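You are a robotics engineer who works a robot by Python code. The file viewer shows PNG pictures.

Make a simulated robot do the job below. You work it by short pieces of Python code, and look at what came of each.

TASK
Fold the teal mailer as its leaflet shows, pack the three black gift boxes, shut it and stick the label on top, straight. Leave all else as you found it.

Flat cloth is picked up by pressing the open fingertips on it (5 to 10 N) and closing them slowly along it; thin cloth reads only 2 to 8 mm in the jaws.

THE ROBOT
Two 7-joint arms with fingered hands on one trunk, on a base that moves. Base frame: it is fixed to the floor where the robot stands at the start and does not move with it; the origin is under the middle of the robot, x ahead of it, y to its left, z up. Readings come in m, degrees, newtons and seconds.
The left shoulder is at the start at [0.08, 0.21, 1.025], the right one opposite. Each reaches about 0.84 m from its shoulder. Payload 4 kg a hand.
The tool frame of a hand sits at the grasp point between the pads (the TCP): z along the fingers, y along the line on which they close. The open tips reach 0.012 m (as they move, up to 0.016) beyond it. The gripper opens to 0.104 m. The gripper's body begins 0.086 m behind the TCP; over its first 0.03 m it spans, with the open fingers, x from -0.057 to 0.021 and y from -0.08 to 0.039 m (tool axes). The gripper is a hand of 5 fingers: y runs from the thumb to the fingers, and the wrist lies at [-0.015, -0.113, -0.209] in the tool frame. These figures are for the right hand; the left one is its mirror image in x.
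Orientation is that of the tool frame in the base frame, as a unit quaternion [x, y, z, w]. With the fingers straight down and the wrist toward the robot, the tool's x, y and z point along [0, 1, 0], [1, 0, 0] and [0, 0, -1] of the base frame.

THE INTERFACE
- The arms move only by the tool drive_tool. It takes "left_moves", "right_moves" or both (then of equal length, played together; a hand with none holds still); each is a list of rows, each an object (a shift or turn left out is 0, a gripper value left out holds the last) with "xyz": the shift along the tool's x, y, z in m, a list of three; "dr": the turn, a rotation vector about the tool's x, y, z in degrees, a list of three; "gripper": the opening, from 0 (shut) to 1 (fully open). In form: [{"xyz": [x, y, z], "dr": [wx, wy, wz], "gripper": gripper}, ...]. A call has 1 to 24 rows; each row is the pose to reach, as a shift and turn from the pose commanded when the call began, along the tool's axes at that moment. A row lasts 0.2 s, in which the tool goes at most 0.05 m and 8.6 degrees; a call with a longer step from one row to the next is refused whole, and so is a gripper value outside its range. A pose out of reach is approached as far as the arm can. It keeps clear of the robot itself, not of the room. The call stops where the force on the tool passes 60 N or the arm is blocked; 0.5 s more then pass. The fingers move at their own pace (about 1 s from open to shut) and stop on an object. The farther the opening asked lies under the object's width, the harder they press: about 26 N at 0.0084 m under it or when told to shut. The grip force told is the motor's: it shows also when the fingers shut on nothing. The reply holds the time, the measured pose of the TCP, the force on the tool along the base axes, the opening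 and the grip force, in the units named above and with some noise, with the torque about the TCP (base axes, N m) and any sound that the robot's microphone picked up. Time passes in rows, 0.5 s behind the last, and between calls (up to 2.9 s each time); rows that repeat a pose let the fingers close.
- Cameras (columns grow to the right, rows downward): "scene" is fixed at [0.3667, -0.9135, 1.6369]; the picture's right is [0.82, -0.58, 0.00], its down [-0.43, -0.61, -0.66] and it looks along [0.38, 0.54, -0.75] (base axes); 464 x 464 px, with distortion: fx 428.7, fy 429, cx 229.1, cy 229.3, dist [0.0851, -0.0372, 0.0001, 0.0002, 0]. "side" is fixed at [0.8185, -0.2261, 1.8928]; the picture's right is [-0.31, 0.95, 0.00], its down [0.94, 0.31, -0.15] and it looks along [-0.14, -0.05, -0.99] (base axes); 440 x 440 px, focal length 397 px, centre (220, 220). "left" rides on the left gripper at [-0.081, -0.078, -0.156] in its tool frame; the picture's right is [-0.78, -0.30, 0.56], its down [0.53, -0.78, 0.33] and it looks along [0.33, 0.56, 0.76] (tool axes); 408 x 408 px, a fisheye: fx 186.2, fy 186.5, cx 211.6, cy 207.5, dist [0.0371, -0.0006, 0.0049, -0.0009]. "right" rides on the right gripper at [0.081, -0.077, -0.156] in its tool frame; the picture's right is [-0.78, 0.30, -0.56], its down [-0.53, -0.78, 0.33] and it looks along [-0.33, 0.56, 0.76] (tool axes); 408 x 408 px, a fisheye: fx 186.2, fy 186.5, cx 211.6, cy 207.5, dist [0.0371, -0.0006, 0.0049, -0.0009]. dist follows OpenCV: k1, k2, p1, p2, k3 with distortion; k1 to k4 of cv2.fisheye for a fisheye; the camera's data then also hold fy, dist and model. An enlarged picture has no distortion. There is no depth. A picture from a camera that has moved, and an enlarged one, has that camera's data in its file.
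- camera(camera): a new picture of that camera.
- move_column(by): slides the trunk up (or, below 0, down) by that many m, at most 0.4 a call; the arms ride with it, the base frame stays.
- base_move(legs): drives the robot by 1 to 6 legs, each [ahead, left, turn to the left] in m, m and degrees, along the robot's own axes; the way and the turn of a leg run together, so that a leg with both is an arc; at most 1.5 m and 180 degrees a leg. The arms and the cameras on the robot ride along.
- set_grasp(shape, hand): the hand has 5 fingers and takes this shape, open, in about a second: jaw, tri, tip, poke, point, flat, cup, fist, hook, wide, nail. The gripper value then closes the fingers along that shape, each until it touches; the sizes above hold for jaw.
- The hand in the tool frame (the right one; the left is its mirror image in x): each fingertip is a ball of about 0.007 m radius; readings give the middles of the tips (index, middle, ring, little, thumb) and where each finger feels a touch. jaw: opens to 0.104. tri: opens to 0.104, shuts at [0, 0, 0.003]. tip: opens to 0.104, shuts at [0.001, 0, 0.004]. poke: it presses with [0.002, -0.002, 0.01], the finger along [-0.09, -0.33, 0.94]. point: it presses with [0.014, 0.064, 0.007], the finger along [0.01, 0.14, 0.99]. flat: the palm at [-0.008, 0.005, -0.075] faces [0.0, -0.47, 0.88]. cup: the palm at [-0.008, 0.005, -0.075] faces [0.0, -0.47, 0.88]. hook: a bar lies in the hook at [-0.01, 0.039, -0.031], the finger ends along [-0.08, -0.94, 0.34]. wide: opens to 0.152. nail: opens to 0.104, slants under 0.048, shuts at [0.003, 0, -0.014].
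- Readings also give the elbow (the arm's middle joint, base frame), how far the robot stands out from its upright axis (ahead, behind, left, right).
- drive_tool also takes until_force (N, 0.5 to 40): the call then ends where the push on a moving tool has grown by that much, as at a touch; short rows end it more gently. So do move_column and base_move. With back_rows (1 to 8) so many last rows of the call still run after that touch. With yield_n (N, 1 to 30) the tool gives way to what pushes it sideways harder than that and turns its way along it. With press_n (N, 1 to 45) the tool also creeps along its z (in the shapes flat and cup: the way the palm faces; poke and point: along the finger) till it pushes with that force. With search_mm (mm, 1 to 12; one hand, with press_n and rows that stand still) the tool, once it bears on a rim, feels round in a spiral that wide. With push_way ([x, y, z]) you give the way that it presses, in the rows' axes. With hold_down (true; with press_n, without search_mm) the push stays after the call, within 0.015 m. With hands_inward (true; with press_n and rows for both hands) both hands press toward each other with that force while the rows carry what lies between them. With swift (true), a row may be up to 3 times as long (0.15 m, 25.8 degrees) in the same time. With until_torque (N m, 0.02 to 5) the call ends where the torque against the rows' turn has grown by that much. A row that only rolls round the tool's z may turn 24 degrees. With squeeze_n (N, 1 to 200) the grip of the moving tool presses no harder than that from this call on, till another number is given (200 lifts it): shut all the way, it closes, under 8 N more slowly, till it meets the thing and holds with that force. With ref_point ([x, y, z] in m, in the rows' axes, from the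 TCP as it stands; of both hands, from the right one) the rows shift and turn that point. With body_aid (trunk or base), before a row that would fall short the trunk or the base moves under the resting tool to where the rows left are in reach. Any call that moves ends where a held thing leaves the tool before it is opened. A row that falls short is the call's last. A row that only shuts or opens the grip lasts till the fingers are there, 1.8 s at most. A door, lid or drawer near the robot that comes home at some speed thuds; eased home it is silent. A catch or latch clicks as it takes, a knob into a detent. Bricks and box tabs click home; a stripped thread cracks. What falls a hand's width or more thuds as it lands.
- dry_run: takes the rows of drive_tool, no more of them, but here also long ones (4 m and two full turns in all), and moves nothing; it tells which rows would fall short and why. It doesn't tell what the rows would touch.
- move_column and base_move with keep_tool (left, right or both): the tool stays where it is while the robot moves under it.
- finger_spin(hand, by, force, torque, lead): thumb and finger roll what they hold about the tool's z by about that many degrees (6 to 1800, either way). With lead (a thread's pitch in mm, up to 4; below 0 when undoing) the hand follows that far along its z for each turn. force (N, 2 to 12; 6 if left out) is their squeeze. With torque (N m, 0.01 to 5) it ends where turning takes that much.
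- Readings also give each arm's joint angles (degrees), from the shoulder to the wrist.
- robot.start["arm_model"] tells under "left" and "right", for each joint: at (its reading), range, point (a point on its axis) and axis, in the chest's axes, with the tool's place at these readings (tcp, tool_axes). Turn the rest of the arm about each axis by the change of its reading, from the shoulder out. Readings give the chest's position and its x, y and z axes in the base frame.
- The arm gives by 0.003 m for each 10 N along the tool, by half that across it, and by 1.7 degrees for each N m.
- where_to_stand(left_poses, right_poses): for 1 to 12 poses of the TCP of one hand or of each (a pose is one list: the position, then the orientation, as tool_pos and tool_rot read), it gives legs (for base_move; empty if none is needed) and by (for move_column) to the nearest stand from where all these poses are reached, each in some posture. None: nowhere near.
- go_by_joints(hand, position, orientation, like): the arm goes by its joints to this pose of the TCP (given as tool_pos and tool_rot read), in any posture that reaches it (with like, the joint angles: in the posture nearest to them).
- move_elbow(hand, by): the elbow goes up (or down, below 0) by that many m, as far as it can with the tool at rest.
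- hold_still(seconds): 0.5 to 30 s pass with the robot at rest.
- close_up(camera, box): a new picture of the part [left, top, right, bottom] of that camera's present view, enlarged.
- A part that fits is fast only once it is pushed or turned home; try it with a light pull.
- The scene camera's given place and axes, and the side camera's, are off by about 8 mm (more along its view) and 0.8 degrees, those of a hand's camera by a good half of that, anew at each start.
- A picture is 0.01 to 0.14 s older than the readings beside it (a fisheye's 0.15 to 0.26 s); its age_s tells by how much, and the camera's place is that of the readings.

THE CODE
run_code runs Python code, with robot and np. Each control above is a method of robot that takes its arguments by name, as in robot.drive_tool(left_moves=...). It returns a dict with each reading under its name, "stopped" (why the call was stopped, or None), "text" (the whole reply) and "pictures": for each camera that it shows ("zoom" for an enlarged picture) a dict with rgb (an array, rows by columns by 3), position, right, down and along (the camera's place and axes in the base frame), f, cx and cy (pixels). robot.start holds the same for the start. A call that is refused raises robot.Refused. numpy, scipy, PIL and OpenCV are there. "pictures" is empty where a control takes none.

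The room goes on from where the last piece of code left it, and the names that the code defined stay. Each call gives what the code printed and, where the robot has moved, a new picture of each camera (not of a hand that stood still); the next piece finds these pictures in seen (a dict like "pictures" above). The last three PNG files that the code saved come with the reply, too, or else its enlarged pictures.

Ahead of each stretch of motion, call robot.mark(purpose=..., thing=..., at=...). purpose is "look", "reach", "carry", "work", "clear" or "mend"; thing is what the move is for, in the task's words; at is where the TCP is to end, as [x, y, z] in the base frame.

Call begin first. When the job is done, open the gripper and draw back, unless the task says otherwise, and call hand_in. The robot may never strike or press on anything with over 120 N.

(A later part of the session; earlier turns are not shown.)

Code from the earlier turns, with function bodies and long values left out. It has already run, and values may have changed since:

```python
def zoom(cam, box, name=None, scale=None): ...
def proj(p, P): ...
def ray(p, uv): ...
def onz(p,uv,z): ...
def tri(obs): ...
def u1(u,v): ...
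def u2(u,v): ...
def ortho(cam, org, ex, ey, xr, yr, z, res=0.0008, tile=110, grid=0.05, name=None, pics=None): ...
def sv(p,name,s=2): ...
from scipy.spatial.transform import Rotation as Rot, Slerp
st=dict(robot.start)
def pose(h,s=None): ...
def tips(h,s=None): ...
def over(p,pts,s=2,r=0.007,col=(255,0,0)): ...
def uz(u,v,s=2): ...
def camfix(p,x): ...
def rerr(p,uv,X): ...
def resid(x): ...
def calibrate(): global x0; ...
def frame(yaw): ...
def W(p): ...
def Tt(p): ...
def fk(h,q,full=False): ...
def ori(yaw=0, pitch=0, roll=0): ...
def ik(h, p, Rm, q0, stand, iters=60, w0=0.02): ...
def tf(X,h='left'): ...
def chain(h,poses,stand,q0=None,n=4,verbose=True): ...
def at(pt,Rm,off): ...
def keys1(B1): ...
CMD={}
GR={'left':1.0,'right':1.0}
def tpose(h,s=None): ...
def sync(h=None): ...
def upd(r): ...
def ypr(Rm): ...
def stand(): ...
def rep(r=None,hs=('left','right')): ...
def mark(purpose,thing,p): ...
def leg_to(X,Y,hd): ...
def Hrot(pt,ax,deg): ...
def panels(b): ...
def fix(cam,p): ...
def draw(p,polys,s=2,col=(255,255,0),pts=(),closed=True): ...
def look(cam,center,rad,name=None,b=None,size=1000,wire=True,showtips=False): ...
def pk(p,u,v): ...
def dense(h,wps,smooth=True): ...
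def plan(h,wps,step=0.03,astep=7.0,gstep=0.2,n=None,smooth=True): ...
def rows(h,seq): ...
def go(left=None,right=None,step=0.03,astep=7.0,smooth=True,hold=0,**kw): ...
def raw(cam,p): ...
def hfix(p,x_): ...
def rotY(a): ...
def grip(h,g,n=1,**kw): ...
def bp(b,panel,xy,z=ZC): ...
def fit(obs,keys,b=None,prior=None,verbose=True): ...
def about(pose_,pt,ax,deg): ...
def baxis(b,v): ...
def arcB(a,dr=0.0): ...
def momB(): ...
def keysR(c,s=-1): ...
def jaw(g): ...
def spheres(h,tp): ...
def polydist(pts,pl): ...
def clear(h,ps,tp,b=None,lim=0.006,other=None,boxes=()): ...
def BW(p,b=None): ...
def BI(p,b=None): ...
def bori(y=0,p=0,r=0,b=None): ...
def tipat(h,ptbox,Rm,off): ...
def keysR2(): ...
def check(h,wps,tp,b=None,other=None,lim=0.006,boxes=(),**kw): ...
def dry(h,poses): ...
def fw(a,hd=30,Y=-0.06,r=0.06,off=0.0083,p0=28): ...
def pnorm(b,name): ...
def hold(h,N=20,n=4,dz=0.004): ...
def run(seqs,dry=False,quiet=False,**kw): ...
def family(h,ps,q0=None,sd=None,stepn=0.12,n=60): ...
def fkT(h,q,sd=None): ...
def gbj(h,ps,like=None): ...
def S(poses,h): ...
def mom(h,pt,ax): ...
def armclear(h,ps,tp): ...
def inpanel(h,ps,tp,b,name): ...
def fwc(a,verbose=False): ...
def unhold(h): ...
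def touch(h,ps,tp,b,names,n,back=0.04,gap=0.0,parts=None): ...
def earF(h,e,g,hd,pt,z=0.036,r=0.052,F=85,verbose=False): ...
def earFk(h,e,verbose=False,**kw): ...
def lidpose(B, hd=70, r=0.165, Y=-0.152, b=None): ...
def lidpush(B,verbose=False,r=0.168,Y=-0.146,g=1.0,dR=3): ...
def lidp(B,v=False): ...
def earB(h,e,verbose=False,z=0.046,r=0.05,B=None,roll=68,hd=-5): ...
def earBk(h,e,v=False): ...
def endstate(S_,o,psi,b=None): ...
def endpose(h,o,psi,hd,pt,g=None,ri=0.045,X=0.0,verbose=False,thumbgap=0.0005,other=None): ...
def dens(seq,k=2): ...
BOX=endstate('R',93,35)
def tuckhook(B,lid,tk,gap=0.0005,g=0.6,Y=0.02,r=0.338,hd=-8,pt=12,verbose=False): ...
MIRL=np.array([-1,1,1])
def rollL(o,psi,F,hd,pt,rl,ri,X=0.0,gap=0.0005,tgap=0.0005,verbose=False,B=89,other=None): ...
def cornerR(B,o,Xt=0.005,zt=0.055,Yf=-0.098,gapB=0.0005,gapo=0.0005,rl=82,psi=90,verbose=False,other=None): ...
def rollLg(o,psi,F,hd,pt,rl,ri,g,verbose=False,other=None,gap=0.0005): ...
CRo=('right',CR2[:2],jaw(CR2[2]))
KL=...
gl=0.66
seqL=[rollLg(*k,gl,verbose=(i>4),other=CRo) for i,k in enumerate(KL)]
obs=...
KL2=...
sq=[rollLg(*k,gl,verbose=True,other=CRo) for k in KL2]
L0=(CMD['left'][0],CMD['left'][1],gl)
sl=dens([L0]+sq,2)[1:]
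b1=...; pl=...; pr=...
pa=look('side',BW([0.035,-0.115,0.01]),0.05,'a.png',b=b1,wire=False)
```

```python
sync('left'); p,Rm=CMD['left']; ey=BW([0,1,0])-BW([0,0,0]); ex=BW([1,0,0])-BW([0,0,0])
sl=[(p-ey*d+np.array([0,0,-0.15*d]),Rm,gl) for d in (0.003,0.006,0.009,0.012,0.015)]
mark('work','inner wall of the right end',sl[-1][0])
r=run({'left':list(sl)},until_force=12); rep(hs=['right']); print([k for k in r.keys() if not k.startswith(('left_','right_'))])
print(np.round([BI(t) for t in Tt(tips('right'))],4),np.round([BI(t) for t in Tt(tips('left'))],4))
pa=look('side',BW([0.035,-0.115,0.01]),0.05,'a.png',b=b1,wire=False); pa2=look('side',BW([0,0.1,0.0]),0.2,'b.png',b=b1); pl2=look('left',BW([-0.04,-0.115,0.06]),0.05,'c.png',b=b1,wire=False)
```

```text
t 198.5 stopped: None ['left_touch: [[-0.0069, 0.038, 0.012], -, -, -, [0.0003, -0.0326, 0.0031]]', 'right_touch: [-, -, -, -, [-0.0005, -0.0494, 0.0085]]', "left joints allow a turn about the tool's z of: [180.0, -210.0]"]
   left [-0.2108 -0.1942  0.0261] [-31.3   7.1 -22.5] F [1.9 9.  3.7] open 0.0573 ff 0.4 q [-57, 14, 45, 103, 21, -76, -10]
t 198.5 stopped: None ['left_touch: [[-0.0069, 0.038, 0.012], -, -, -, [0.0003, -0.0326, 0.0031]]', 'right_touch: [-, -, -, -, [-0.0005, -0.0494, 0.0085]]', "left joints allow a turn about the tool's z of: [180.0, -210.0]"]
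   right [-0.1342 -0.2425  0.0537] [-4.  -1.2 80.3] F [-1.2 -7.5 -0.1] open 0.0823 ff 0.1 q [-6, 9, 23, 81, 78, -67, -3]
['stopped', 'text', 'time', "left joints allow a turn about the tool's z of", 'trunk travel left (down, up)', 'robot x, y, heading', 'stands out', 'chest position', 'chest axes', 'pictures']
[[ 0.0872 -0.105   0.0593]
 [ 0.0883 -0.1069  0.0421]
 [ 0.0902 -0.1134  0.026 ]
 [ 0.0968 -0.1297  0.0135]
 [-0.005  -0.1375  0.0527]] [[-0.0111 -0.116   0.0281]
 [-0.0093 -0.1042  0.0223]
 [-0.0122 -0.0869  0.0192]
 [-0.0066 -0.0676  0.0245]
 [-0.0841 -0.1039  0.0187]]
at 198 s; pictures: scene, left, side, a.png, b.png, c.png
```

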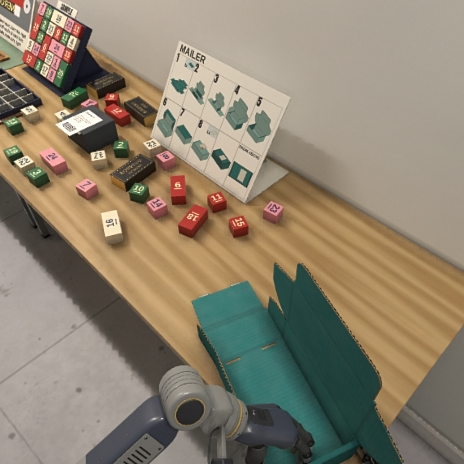

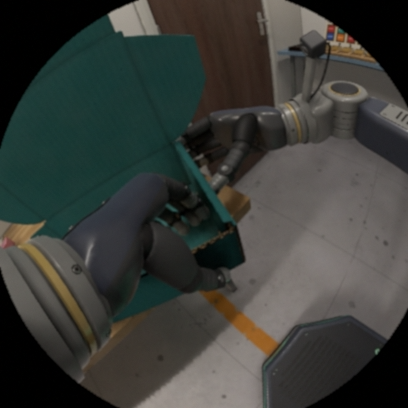

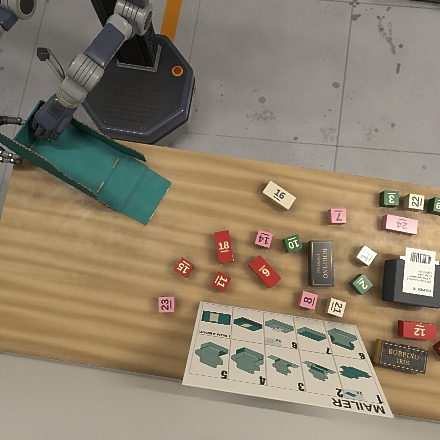

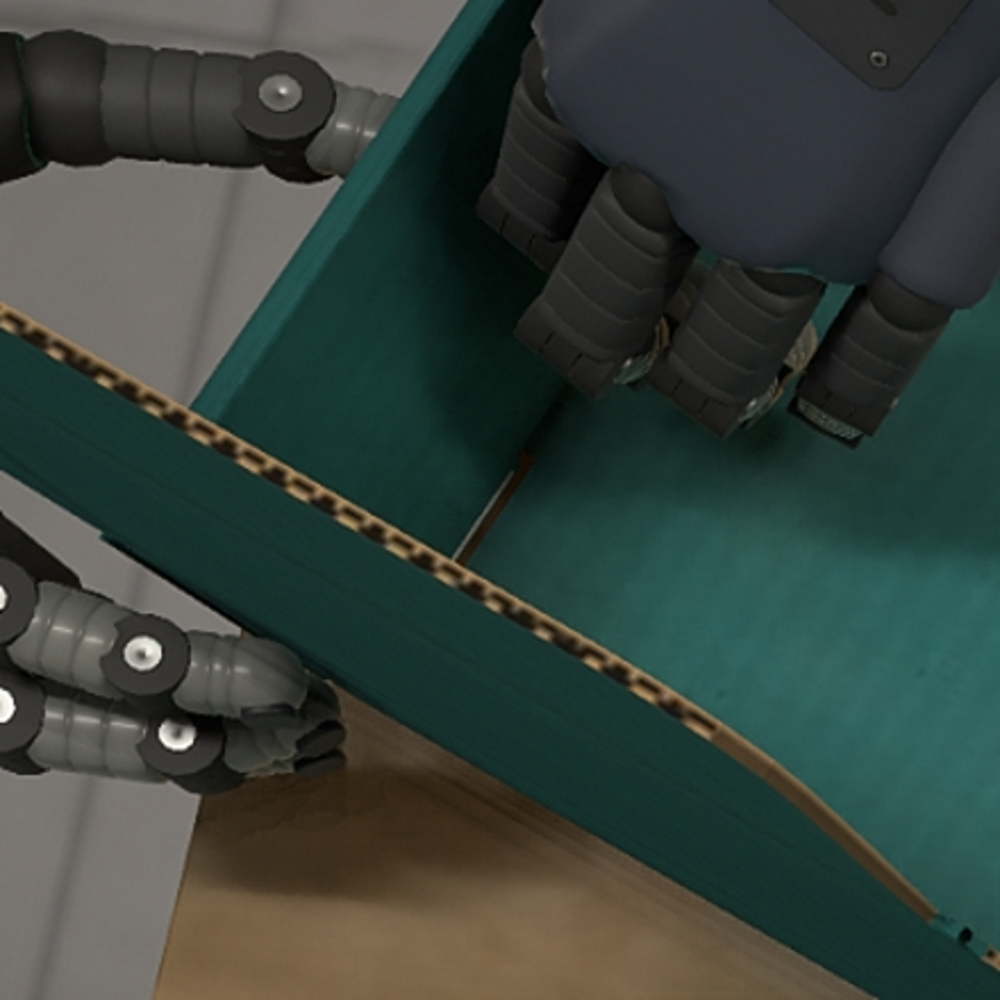

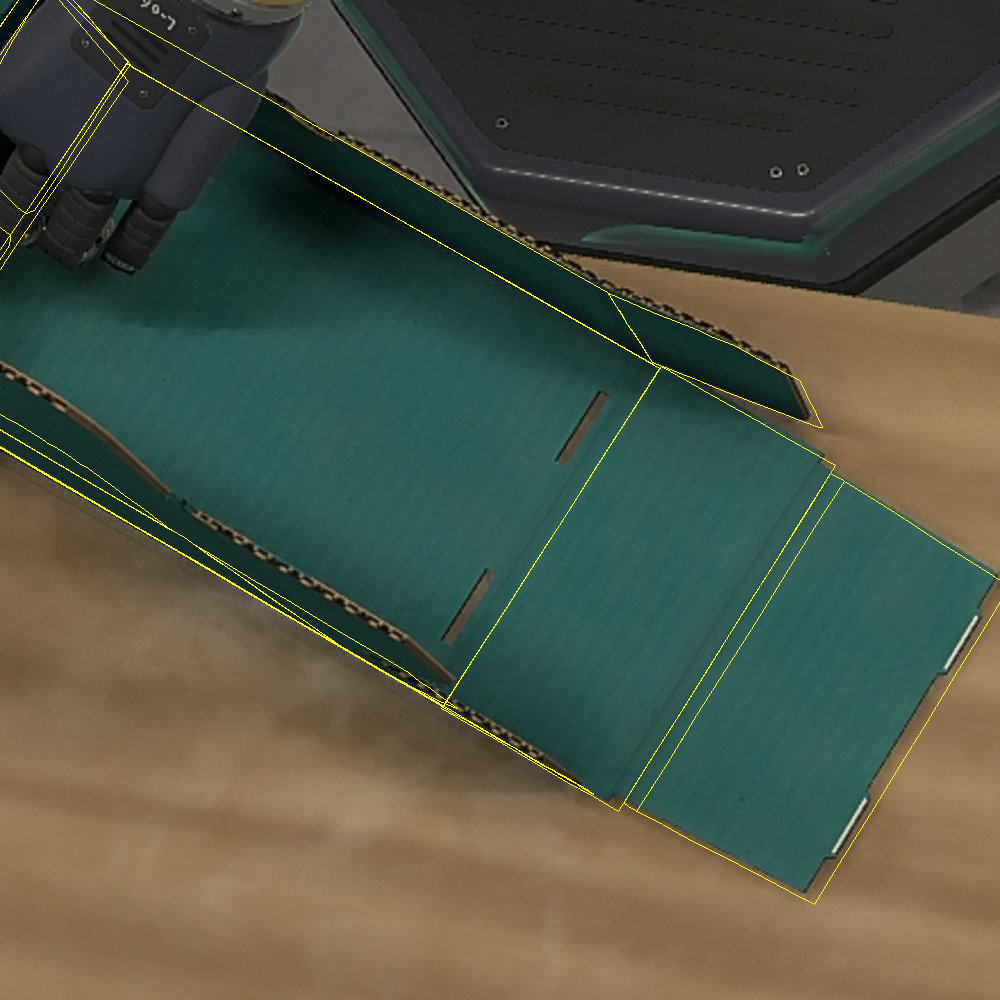

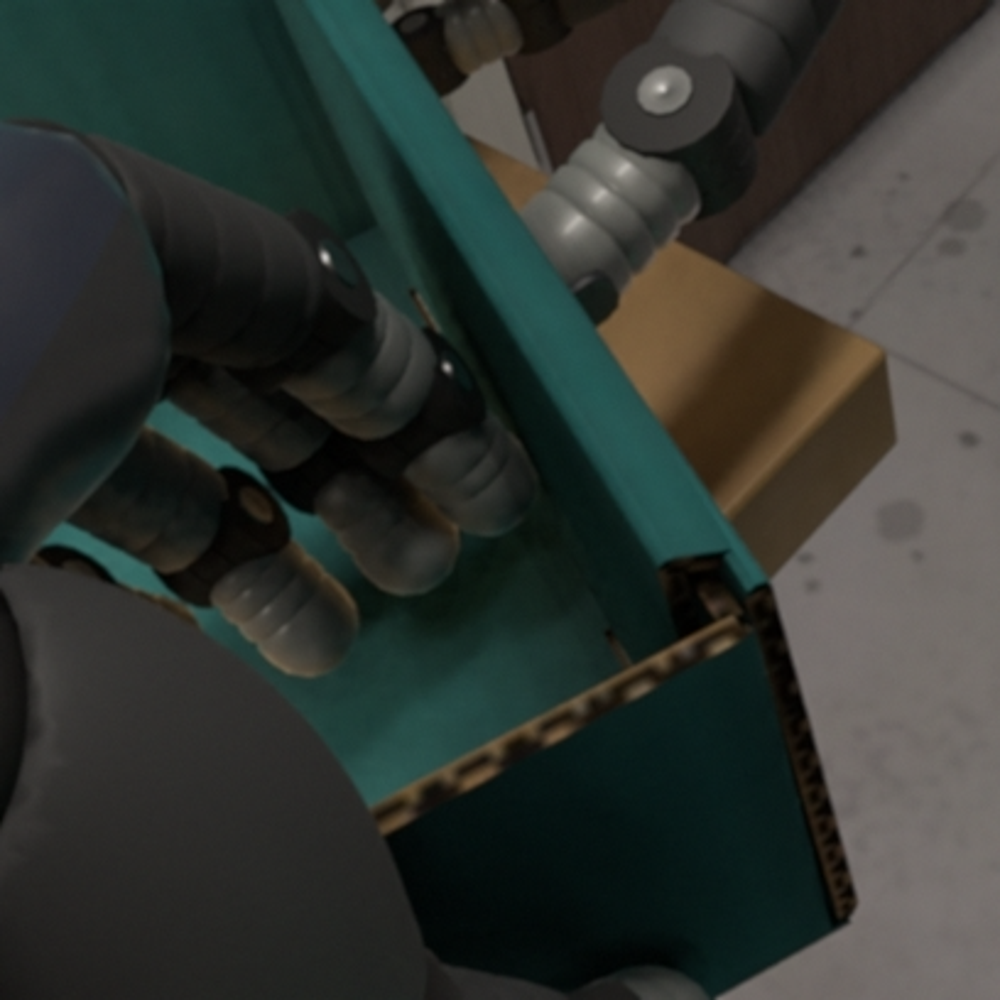

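```python
obs=[(pa2,(603,394),'base',(-0.0555,0.116)),(pa2,(561,462),'base',(-0.0245,0.116)),(pa2,(490,571),'base',(0.0245,0.116)),(pa2,(447,640),'base',(0.0555,0.116)),(pa2,(805,891),'iL',(0.0705,0.283)),(pa2,(995,576),'iL',(-0.0705,0.283)),(pa,(529,454),'base',(0.0245,-0.1155))]
b1=fit(obs,['x','y','yaw'],b1); BOX.update({k:b1[k] for k in ('x','y','yaw')}); BOX.update(F=90,B=90)
ey=BW([0,1,0])-BW([0,0,0]); ex=BW([1,0,0])-BW([0,0,0])
bE=endstate('R',90.5,180)
print(np.round([BI(t) for t in Tt(tips('right'))],4),np.round([BI(t) for t in Tt(tips('left'))],4))
pc_,Rc_=CMD['right']; TH=pc_+Rc_@jaw(GR['right'])[4]; print('cmd thumb',np.round(BI(TH),4))
TH=BW([-0.007,BI(TH)[1]-0.0005,0.051])
def thumbat(Rm,g,P_=None): return ((TH if P_ is None else P_)-Rm@jaw(g)[4],Rm,g)
def rY(a): return Rot.from_rotvec(ey*np.radians(a)).as_matrix()
Ra=bori(-4,0,82); Rf=bori(90,93,0)
sl_=Slerp([0,1],Rot.from_matrix([Ra,Rf]))
wr=[thumbat(bori(10,0,81),0.79),thumbat(bori(3,0,81),0.79),thumbat(Ra,0.74)]+[thumbat(sl_(t).as_matrix(),float(np.interp(t,[0,0.45,1],[0.7,0.33,0.3]))) for t in np.linspace(0,1,13)[1:]]
lo=('left',tpose('left'),np.array(st['left_fingertips'])*MIRL)
for w in wr: print(round(w[2],2),np.round(BI(w[0]+w[1]@jaw(w[2])[0]),3),clear('right',w[:2],jaw(w[2]),bE,lim=0.005,other=lo))
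fin=thumbat(bori(90,76,0),0.3); print(np.round([BI(fin[0]+fin[1]@t) for t in jaw(0.3)],4),clear('right',fin[:2],jaw(0.3),bE,lim=0.008,other=lo))
_=chain('right',[w[:2] for w in wr[::3]+[wr[-1],fin]],stand())
print(run({'right':wr+dens([wr[-1],fin],3)[1:]},dry=True))
```

```text
{'x': (-0.1317, 0.5), 'y': (-0.1169, 0.4), 'yaw': (-21.1776, 0.2)}
res mm [0.3 0.6 0.3 0.1 0.8 1.3 0.5]
[[ 0.0873 -0.0989  0.0593]
 [ 0.0884 -0.1008  0.0421]
 [ 0.0903 -0.1073  0.026 ]
 [ 0.0968 -0.1236  0.0135]
 [-0.005  -0.131   0.0527]] [[-0.0111 -0.1094  0.0281]
 [-0.0092 -0.0976  0.0223]
 [-0.012  -0.0803  0.0192]
 [-0.0064 -0.061   0.0245]
 [-0.084  -0.0969  0.0187]]
cmd thumb [-0.0038 -0.1286  0.0547]
0.79 [ 0.088 -0.11   0.057] {'idxT:B': 4, 'midT:B': 4, 'thbT:eFR': 4, 'thbT:oR': -1, 'thbT:iR': 5, 'litT:table': 4, 'OTHER thbT/idx2': 8}
0.79 [ 0.09  -0.122  0.057] {'thbT:eFR': 4, 'idxT:oR': 4, 'midT:oR': 4, 'thbT:oR': -1, 'thbT:iR': 5, 'OTHER thbT/idx2': 8}
0.74 [ 0.085 -0.134  0.057] {'thbT:eFR': 4, 'thbT:oR': -1, 'thbT:iR': 5, 'OTHER thbT/idx2': 8}
0.63 [ 0.072 -0.132  0.067] {'idxT:B': 5, 'thbT:eFR': 4, 'idxT:eBR': 4, 'idxT:oR': 2, 'midT:oR': 3, 'thbT:oR': -1, 'thbT:iR': 5, 'OTHER thbT/idx2': 8}
0.56 [ 0.063 -0.131  0.076] {'thbT:eFR': 4, 'idxT:eBR': 4, 'idxT:oR': 1, 'midT:oR': 2, 'thbT:oR': -1, 'idxT:sR': 2, 'thbT:iR': 5, 'OTHER thbT/idx2': 8}
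0.49 [ 0.052 -0.13   0.082] {'thbT:eFR': 4, 'midT:eBR': 4, 'idxT:oR': 1, 'midT:oR': 2, 'thbT:oR': -1, 'idxT:sR': 1, 'thbT:iR': 5, 'OTHER thbT/idx2': 8}
0.43 [ 0.041 -0.13   0.086] {'thbT:eFR': 4, 'midT:eBR': 4, 'idxT:oR': 2, 'midT:oR': 1, 'thb2:oR': 5, 'thbT:oR': -1, 'idxT:sR': 2, 'midT:sR': 4, 'thbT:iR': 5, 'OTHER thbT/idx2': 8}
0.36 [ 0.031 -0.129  0.087] {'thbT:eFR': 4, 'midT:eBR': 4, 'idxT:oR': 3, 'midT:oR': 0, 'thb2:oR': 5, 'thbT:oR': -1, 'idxT:sR': 3, 'midT:sR': 2, 'thbT:iR': 5, 'OTHER thbT/idx2': 8}
0.33 [ 0.024 -0.129  0.09 ] {'thbT:eFR': 4, 'midT:eBR': 4, 'idxT:oR': 5, 'mid2:oR': 5, 'midT:oR': 0, 'thb2:oR': 5, 'thbT:oR': -1, 'idxT:sR': 5, 'mid2:sR': 5, 'midT:sR': 0, 'thbT:iR': 5, 'OTHER thbT/idx2': 8}
0.32 [ 0.018 -0.129  0.093] {'thbT:eFR': 4, 'midT:oR': 1, 'rngT:oR': 5, 'thb2:oR': 5, 'thbT:oR': -1, 'midT:sR': 1, 'thbT:iR': 5, 'OTHER thbT/idx2': 8}
0.32 [ 0.012 -0.129  0.096] {'thbT:eFR': 4, 'midT:oR': 3, 'rngT:oR': 5, 'thb2:oR': 5, 'thbT:oR': -1, 'midT:sR': 3, 'rngT:sR': 5, 'thbT:iR': 5, 'OTHER thbT/idx2': 8}
0.31 [ 0.006 -0.13   0.097] {'thbT:eFR': 4, 'thb2:oR': 5, 'thbT:oR': -1, 'thbT:iR': 5, 'OTHER thbT/idx2': 8}
0.31 [-0.001 -0.13   0.098] {'thbT:eFR': 4, 'thb2:oR': 5, 'thbT:oR': -1, 'thbT:iR': 5, 'OTHER thbT/idx2': 8}
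0.3 [-0.007 -0.13   0.098] {'thbT:eFR': 4, 'thb2:oR': 5, 'thbT:oR': -1, 'thbT:iR': 5, 'OTHER thbT/idx2': 8}
0.3 [-0.013 -0.131  0.097] {'thbT:eFR': 4, 'thb2:oR': 5, 'thbT:oR': -1, 'thbT:iR': 5, 'OTHER thbT/idx2': 8}
[[-0.013  -0.117   0.0956]
 [ 0.004  -0.1167  0.0955]
 [ 0.0203 -0.1203  0.0975]
 [ 0.0353 -0.1339  0.1013]
 [-0.007  -0.1291  0.051 ]] {'thbT:eFR': 4, 'thb2:oR': 6, 'thbT:oR': -1, 'thbT:iR': 5, 'OTHER thbT/idx2': 8}
right [-0.137 -0.246  0.051] q [-10.   2.  22.  86.  82. -55.  -2.] err 0.0000 elbow [-0.58 -0.36  0.06] margin 60
right [-0.149 -0.254  0.057] q [-12.  -9.  15.  92. 100. -32. -20.] err 0.0000 elbow [-0.64 -0.38  0.06] margin 55
right [-0.162 -0.248  0.066] q [ -1.  -7.   7.  83. 126. -47. -62.] err 0.0000 elbow [-0.63 -0.37  0.06] margin 38
right [-0.172 -0.243  0.071] q [  3.  -1.   6.  71. 134. -68. -86.] err 0.0000 elbow [-0.6  -0.36  0.06] margin 30
right [-0.18  -0.24   0.074] q [   1.    8.   11.   58.  131.  -88. -103.] err 0.0000 elbow [-0.55 -0.36  0.06] margin 27
right [-0.186 -0.238  0.074] q [   0.   15.   16.   50.  125. -101. -114.] err 0.0000 elbow [-0.52 -0.36  0.06] margin 14
right [-0.184 -0.232  0.075] q [   3.   11.   14.   67.  111.  -91. -103.] err 0.0000 elbow [-0.54 -0.37  0.06] margin 24
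18 rows; dry: ['every row is in reach']
True
at 198 s; pictures: scene, side
```

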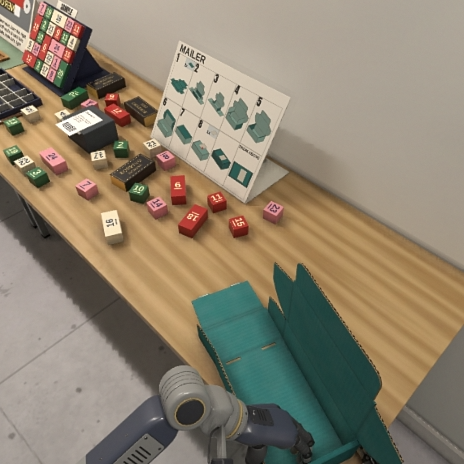

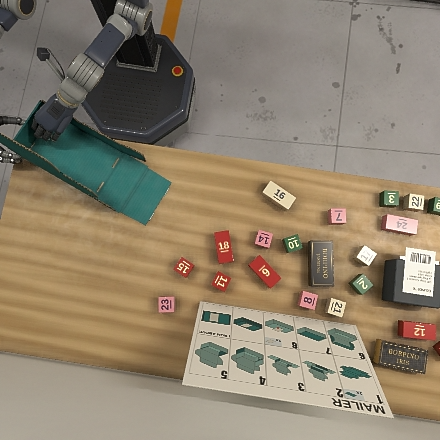

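```python
def Rt(a,t,rl=90): return rY(-a)@bori(-t,0,rl)
keys=[(0,-10,81,0.79),(0,-3,82,0.79),(0,4,83,0.78),(2,10,85,0.72),(9,11,87,0.64),(16,11,89,0.57),(24,11,90,0.5),(32,11,90,0.44),(40,11,90,0.39),(48,10,90,0.36),(56,9,90,0.34),(64,7,90,0.34),(72,4,90,0.34),(79,0,90,0.34),(85,-5,90,0.34),(89,-11,90,0.34)]
wr=[thumbat(Rt(a,t,rl),g) for a,t,rl,g in keys]
for w in wr: print(round(w[2],2),np.round(BI(w[0]+w[1]@jaw(w[2])[0]),3),{k:v for k,v in clear('right',w[:2],jaw(w[2]),bE,lim=0.007,other=lo).items() if 'thbT' not in k})
st_=[np.degrees(Rot.from_matrix(a_[1].T@b_[1]).magnitude()) for a_,b_ in zip([CMD['right']]+wr[:-1],wr)]; print(np.round(st_,1))
_=chain('right',[w[:2] for w in wr[::3]],stand())
ok=run({'right':list(wr)},dry=True)
```

```text
0.79 [ 0.088 -0.11   0.057] {'idx2:B': 6, 'idxT:B': 4, 'midT:B': 4, 'rngT:B': 6, 'idx2:eBR': 6, 'idxT:eBR': 7, 'midT:eBR': 6, 'rngT:eBR': 6, 'idx2:oR': 6, 'midT:oR': 7, 'rngT:oR': 6, 'thb2:oR': 5, 'lit2:table': 5, 'litT:table': 4}
0.79 [ 0.09  -0.122  0.057] {'idxT:B': 5, 'midT:B': 6, 'idxT:eBR': 5, 'midT:eBR': 6, 'idx2:oR': 7, 'idxT:oR': 4, 'midT:oR': 4, 'thb2:oR': 5}
0.78 [ 0.089 -0.134  0.057] {'thb2:oR': 5}
0.72 [ 0.082 -0.143  0.06 ] {'thb2:oR': 5}
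0.64 [ 0.071 -0.143  0.069] {'thb2:oR': 5}
0.57 [ 0.062 -0.142  0.077] {'thb2:oR': 5}
0.5 [ 0.051 -0.141  0.083] {'thb2:oR': 5}
0.44 [ 0.041 -0.14   0.088] {'thb2:oR': 5}
0.39 [ 0.031 -0.139  0.091] {'thb2:oR': 5}
0.36 [ 0.023 -0.137  0.094] {'thb2:oR': 5}
0.34 [ 0.016 -0.136  0.096] {'thb2:oR': 5}
0.34 [ 0.01  -0.134  0.099] {'thb2:oR': 5}
0.34 [ 0.003 -0.132  0.101] {'thb2:oR': 5}
0.34 [-0.003 -0.128  0.102] {'thb2:oR': 5}
0.34 [-0.009 -0.124  0.101] {'thb2:oR': 5}
0.34 [-0.012 -0.119  0.1  ] {'thb2:oR': 6}
[7.9 7.1 7.1 6.7 7.7 7.6 8.2 8.  8.  8.1 8.1 8.2 8.5 8.1 7.8 7.2]
right [-0.137 -0.246  0.051] q [-10.   2.  22.  86.  82. -55.  -2.] err 0.0000 elbow [-0.58 -0.36  0.06] margin 60
right [-0.147 -0.26   0.053] q [-11. -12.  11.  94. 103. -23. -17.] err 0.0000 elbow [-0.65 -0.38  0.07] margin 53
right [-0.16  -0.254  0.064] q [ 15.  -9. -11.  80. 139. -45. -68.] err 0.0000 elbow [-0.64 -0.35  0.06] margin 25
right [-0.171 -0.248  0.07 ] q [ 22.  -1. -17.  66. 146. -69. -90.] err 0.0000 elbow [-0.6  -0.36  0.06] margin 18
right [-0.179 -0.242  0.075] q [  17.    8.  -10.   56.  138.  -86. -103.] err 0.0000 elbow [-0.55 -0.38  0.06] margin 26
right [-0.184 -0.233  0.077] q [  19.   11.   -7.   65.  119.  -89. -105.] err 0.0000 elbow [-0.54 -0.38  0.06] margin 26
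16 rows; dry: ['every row is in reach']
at 198 s; pictures: scene, side
```

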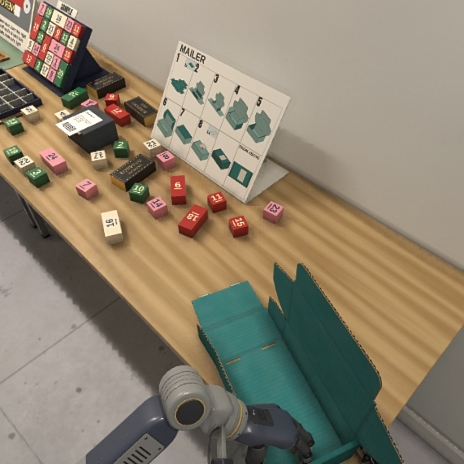

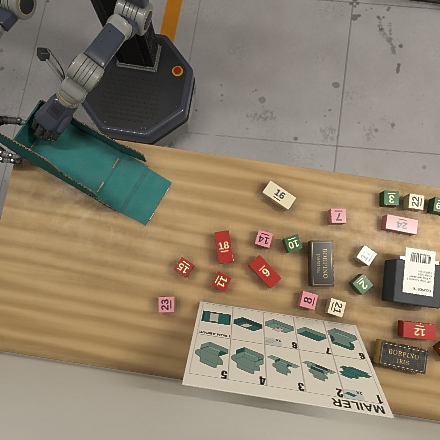

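```python
K=np.array([(0,-17,80.3,0.7865)]+keys,float); K[1:4,3]=GR['right']; K[0,3]=GR['right']
tt=np.linspace(0,len(K)-1,23)[1:]
wr=[]
for t in tt:
    a,t_,rl,g=[np.interp(t,np.arange(len(K)),K[:,j]) for j in range(4)]; wr.append(thumbat(Rt(a,t_,rl),float(g)))
# no tiny changes of the opening
gp=GR['right']
for i,w in enumerate(wr):
    if 0<abs(w[2]-gp)<0.032:
        wr[i]=thumbat(w[1],gp)
    gp=wr[i][2]
print([round(w[2],2) for w in wr])
if run({'right':list(wr)},dry=True):
    mark('reach','top fold of the right end',wr[-1][0])
    r=run({'right':list(wr)}); rep(hs=['left'])
    print(np.round([BI(t) for t in Tt(tips('right'))],4),np.round([BI(t) for t in Tt(tips('left'))],4))
    pa=look('side',BW([0.0,-0.06,0.03]),0.2,'a.png',b=bE,showtips=True); pl2=look('left',BW([-0.02,-0.115,0.06]),0.08,'b.png',b=bE,wire=False); pr=look('right',BW([0.0,-0.12,0.06]),0.12,'c.png',b=bE,showtips=True)
```

```text
[0.79, 0.79, 0.79, 0.79, 0.74, 0.69, 0.63, 0.58, 0.53, 0.48, 0.44, 0.4, 0.4, 0.36, 0.36, 0.36, 0.36, 0.36, 0.36, 0.36, 0.36, 0.36]
22 rows; dry: ['every row is in reach']
!! off right [-0.0003 -0.005   0.001 ] 0.7
t 203.4 stopped: None ['left_touch: [[-0.0094, 0.0462, 0.0114], -, -, -, -]', 'right_touch: [-, -, -, -, [0.0017, -0.0404, 0.0124]]', "right joints allow a turn about the tool's z of: [240.0, -90.0]"]
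   right [-0.1838 -0.2376  0.0785] [68.4 78.4  0.8] F [ -2.2 -12.5   2.7] open 0.0437 ff 0.0 q [14, 10, 0, 67, 116, -90, -104]
t 203.4 stopped: None ['left_touch: [[-0.0094, 0.0462, 0.0114], -, -, -, -]', 'right_touch: [-, -, -, -, [0.0017, -0.0404, 0.0124]]', "right joints allow a turn about the tool's z of: [240.0, -90.0]"]
   left [-0.2111 -0.1911  0.0215] [-30.4   6.1 -22. ] F [ 1.3 12.6 -2.9] open 0.0675 ff 0.1 q [-57, 14, 45, 103, 20, -77, -10]
[[-0.0103 -0.122   0.1034]
 [ 0.0064 -0.122   0.1033]
 [ 0.022  -0.1267  0.1039]
 [ 0.0387 -0.1382  0.1073]
 [-0.0041 -0.1352  0.0433]] [[-0.0062 -0.1101  0.0248]
 [-0.005  -0.0936  0.018 ]
 [-0.0019 -0.078   0.0151]
 [-0.0003 -0.06    0.0206]
 [-0.0883 -0.094   0.0151]]
at 204 s; pictures: scene, right, left, side, a.png, b.png, c.png
```

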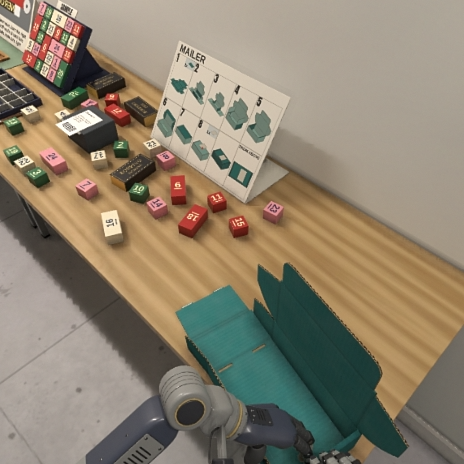

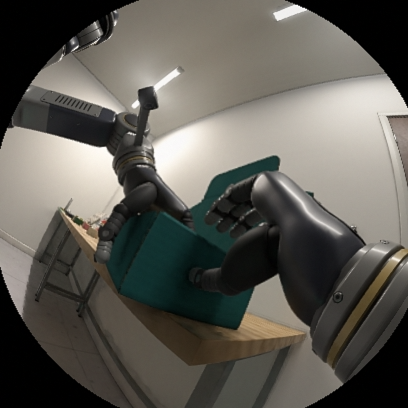

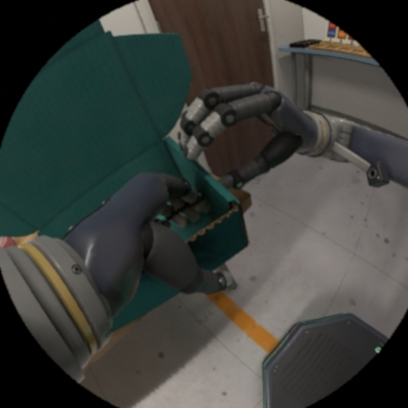

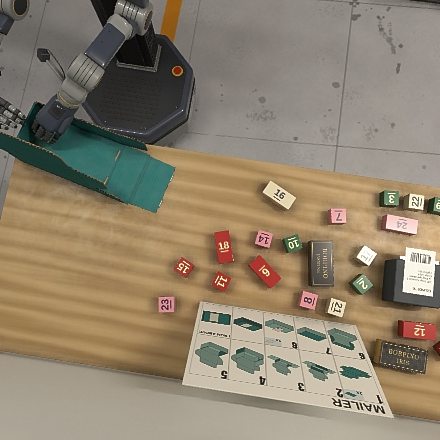

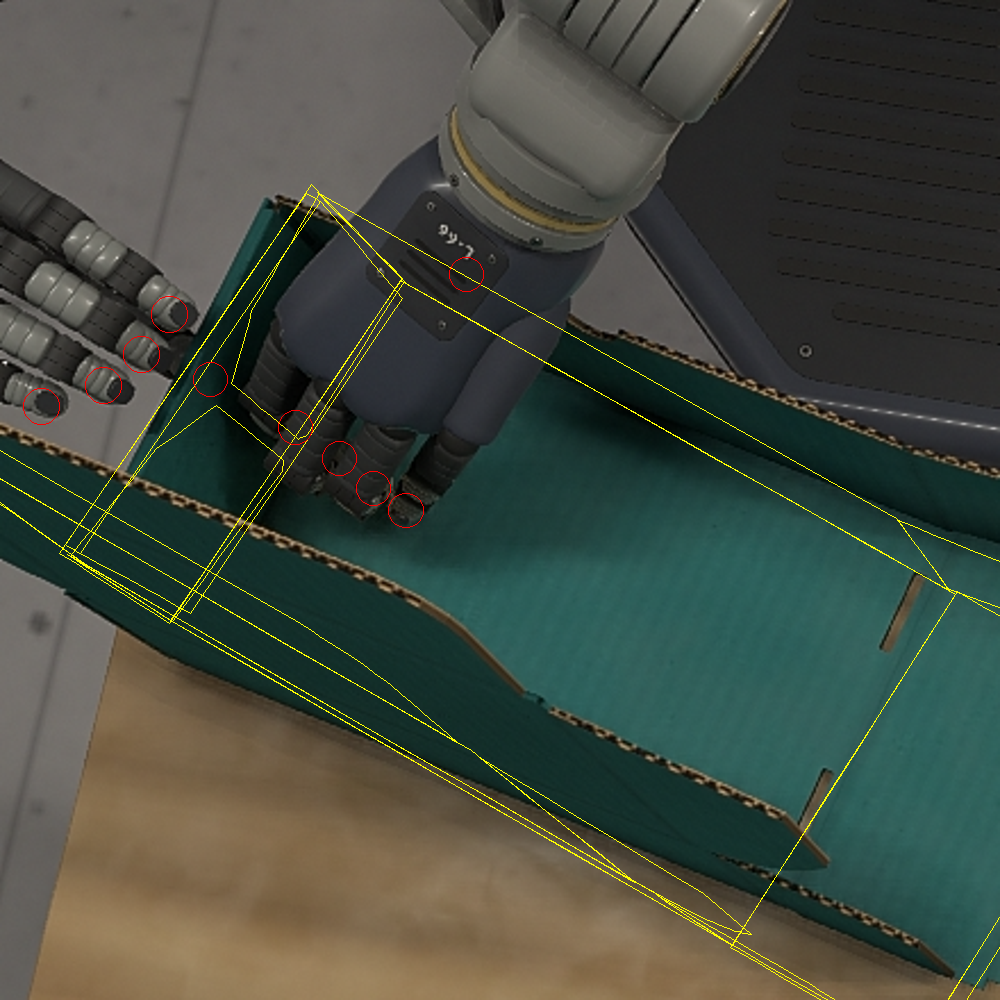

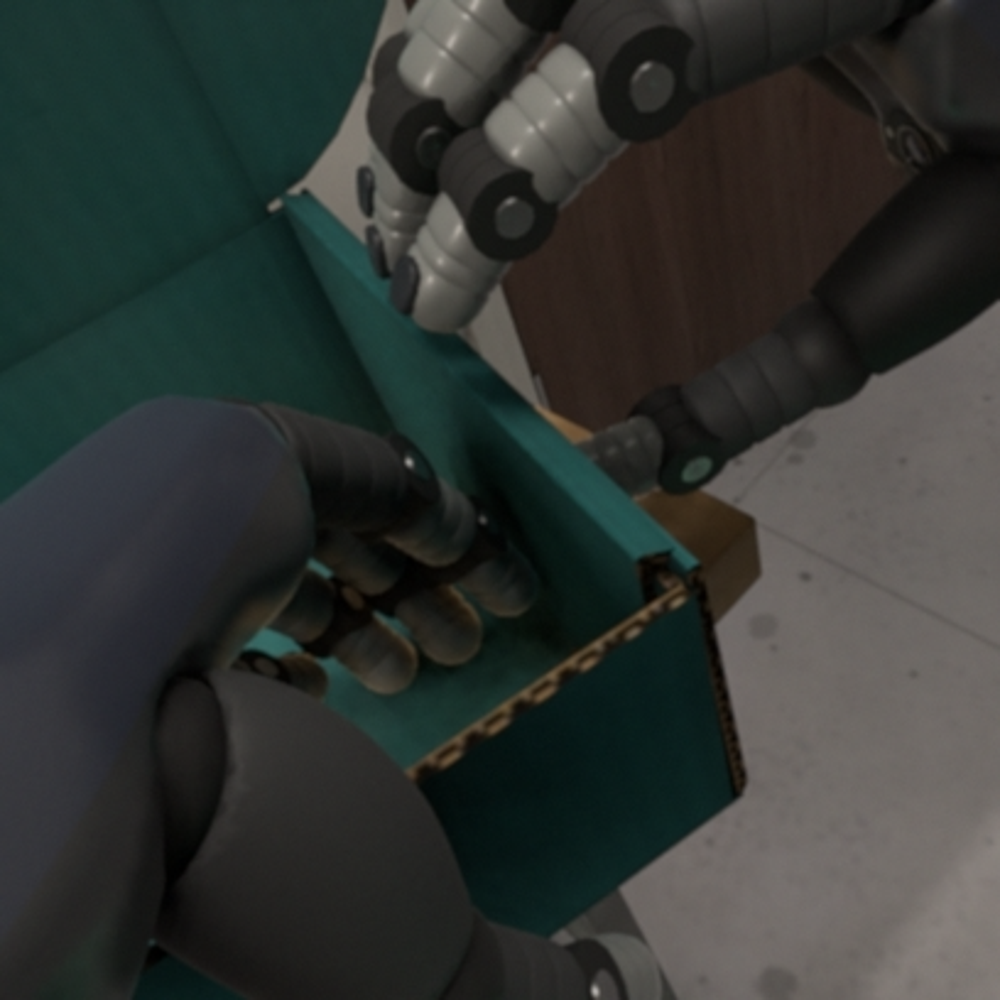

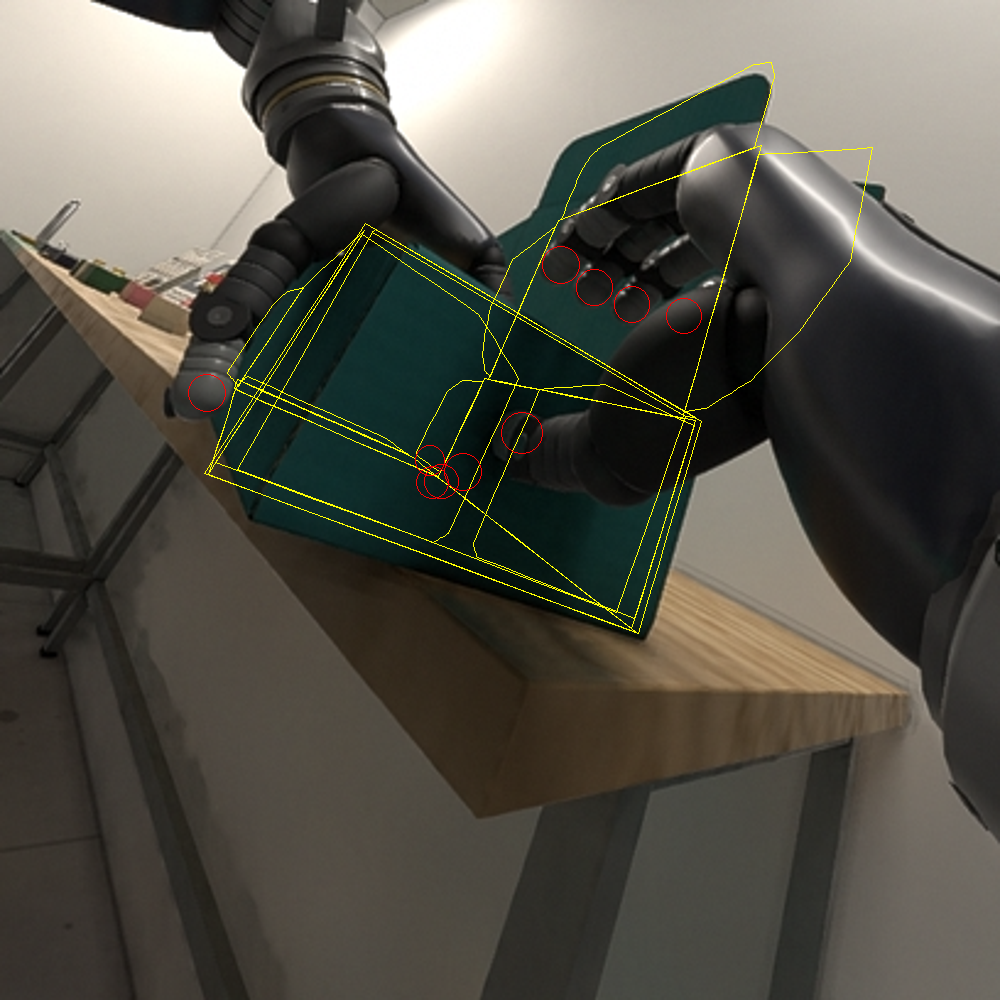

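```python
pa2=look('side',BW([0,0.08,0.03]),0.25,'a.png',wire=False); pb=look('scene',BW([0,0.05,0.03]),0.25,'b.png',wire=False)
```

```text
at 204 s; pictures: a.png, b.png
```

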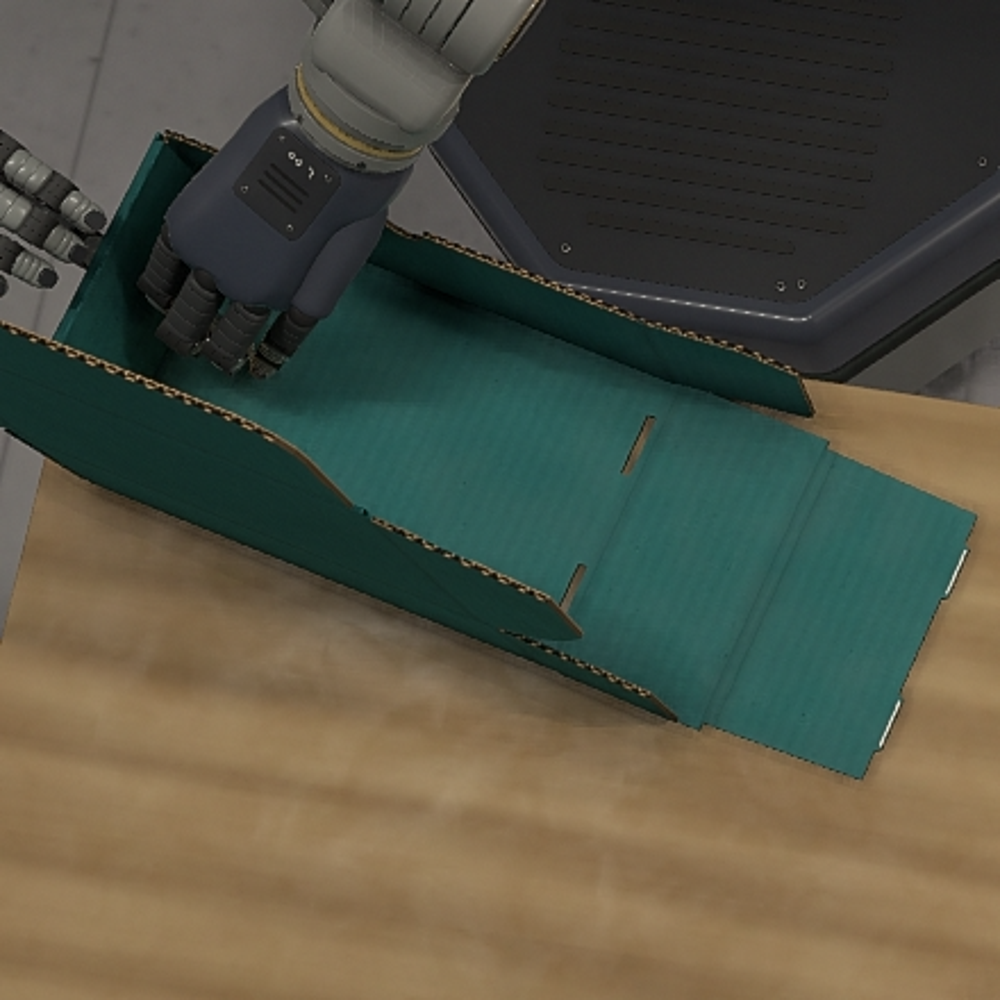

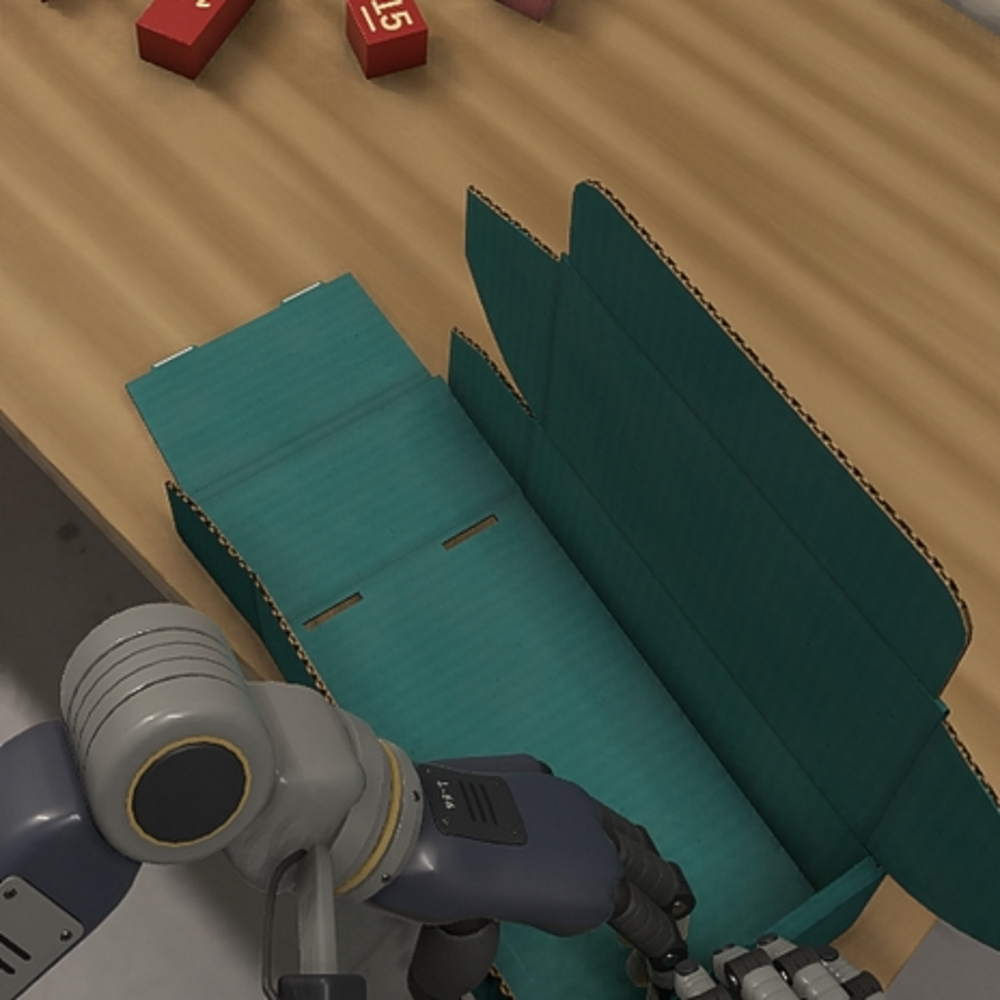

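```python
obs=[(pa2,(976,516),'iL',(-0.0705,0.283)),(pa2,(863,779),'iL',(0.0705,0.283)),(pa2,(651,417),'base',(-0.0555,0.116)),(pa2,(626,474),'base',(-0.0245,0.116)),(pa2,(582,565),'base',(0.0245,0.116)),
(pb,(126,385),'iL',(-0.0705,0.283)),(pb,(350,273),'iL',(0.0705,0.283)),(pb,(496,518),'base',(0.0555,0.116)),(pb,(444,547),'base',(0.0245,0.116)),(pb,(360,595),'base',(-0.0245,0.116)),(pb,(305,628),'base',(-0.0555,0.116)),
(pa2,(164,133),'F',(-0.1535,-0.1197)),(pb,(886,872),'oR',(0.0775,-0.201)),(pr,(647,637),'base',(0.0765,-0.1225)),(pr,(252,520),'base',(-0.0765,-0.1225)),(pr,(393,238),'oR',(-0.0775,-0.201)),(pl2,(698,570),'oR',(-0.0775,-0.201)),(pl2,(745,790),'base',(-0.0765,-0.1225)),
(pb,(455,328),'eBL',(0.136,0.1915)),(pb,(531,415),'eBL',(0.1525,0.1197)),(pb,(945,713),'lid',(0.3035,-0.1115)),(pb,(565,255),'lid',(0.3035,0.1115)),(pa2,(366,514),'lid',(0.3035,0.1115)),(pa2,(503,632),'eBL',(0.1525,0.1197))]
b1=fit(obs,['x','y','yaw','z','tx','ty','F','B','lid','oR'],dict(bE,yaw=-14))
print(np.round([BI(t,b1) for t in Tt(tips('right'))],4),np.round([BI(t,b1) for t in Tt(tips('left'))],4))
pr=look('right',BW([0.0,-0.12,0.06]),0.12,'a.png',b=b1,showtips=True); pl2=look('left',BW([-0.02,-0.115,0.06]),0.08,'b.png',b=b1,showtips=True)
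```

```text
{'x': (-0.1357, 0.4), 'y': (-0.1152, 0.3), 'yaw': (-13.2594, 0.1), 'z': (-0.0008, 0.5), 'tx': (0.1035, 0.1), 'ty': (0.0166, 0.4), 'F': (87.3527, 1.0), 'B': (90.1676, 0.7), 'lid': (2.6536, 1.0), 'oR': (89.6008, 0.6)}
res mm [1.  0.3 1.1 0.9 1.2 0.7 0.6 0.6 0.7 1.1 1.3 2.  2.1 3.8 3.  5.1 1.3 2.5 1.2 3.3 1.  0.6 1.1 2.7]
[[-0.0227 -0.1201  0.1034]
 [-0.0062 -0.1225  0.1033]
 [ 0.0086 -0.1292  0.1039]
 [ 0.0235 -0.1429  0.1073]
 [-0.0184 -0.1341  0.0433]] [[-0.017  -0.1089  0.0248]
 [-0.0135 -0.0928  0.018 ]
 [-0.0083 -0.0777  0.0151]
 [-0.0043 -0.0601  0.0206]
 [-0.0961 -0.0817  0.0151]]
at 204 s; pictures: a.png, b.png
```

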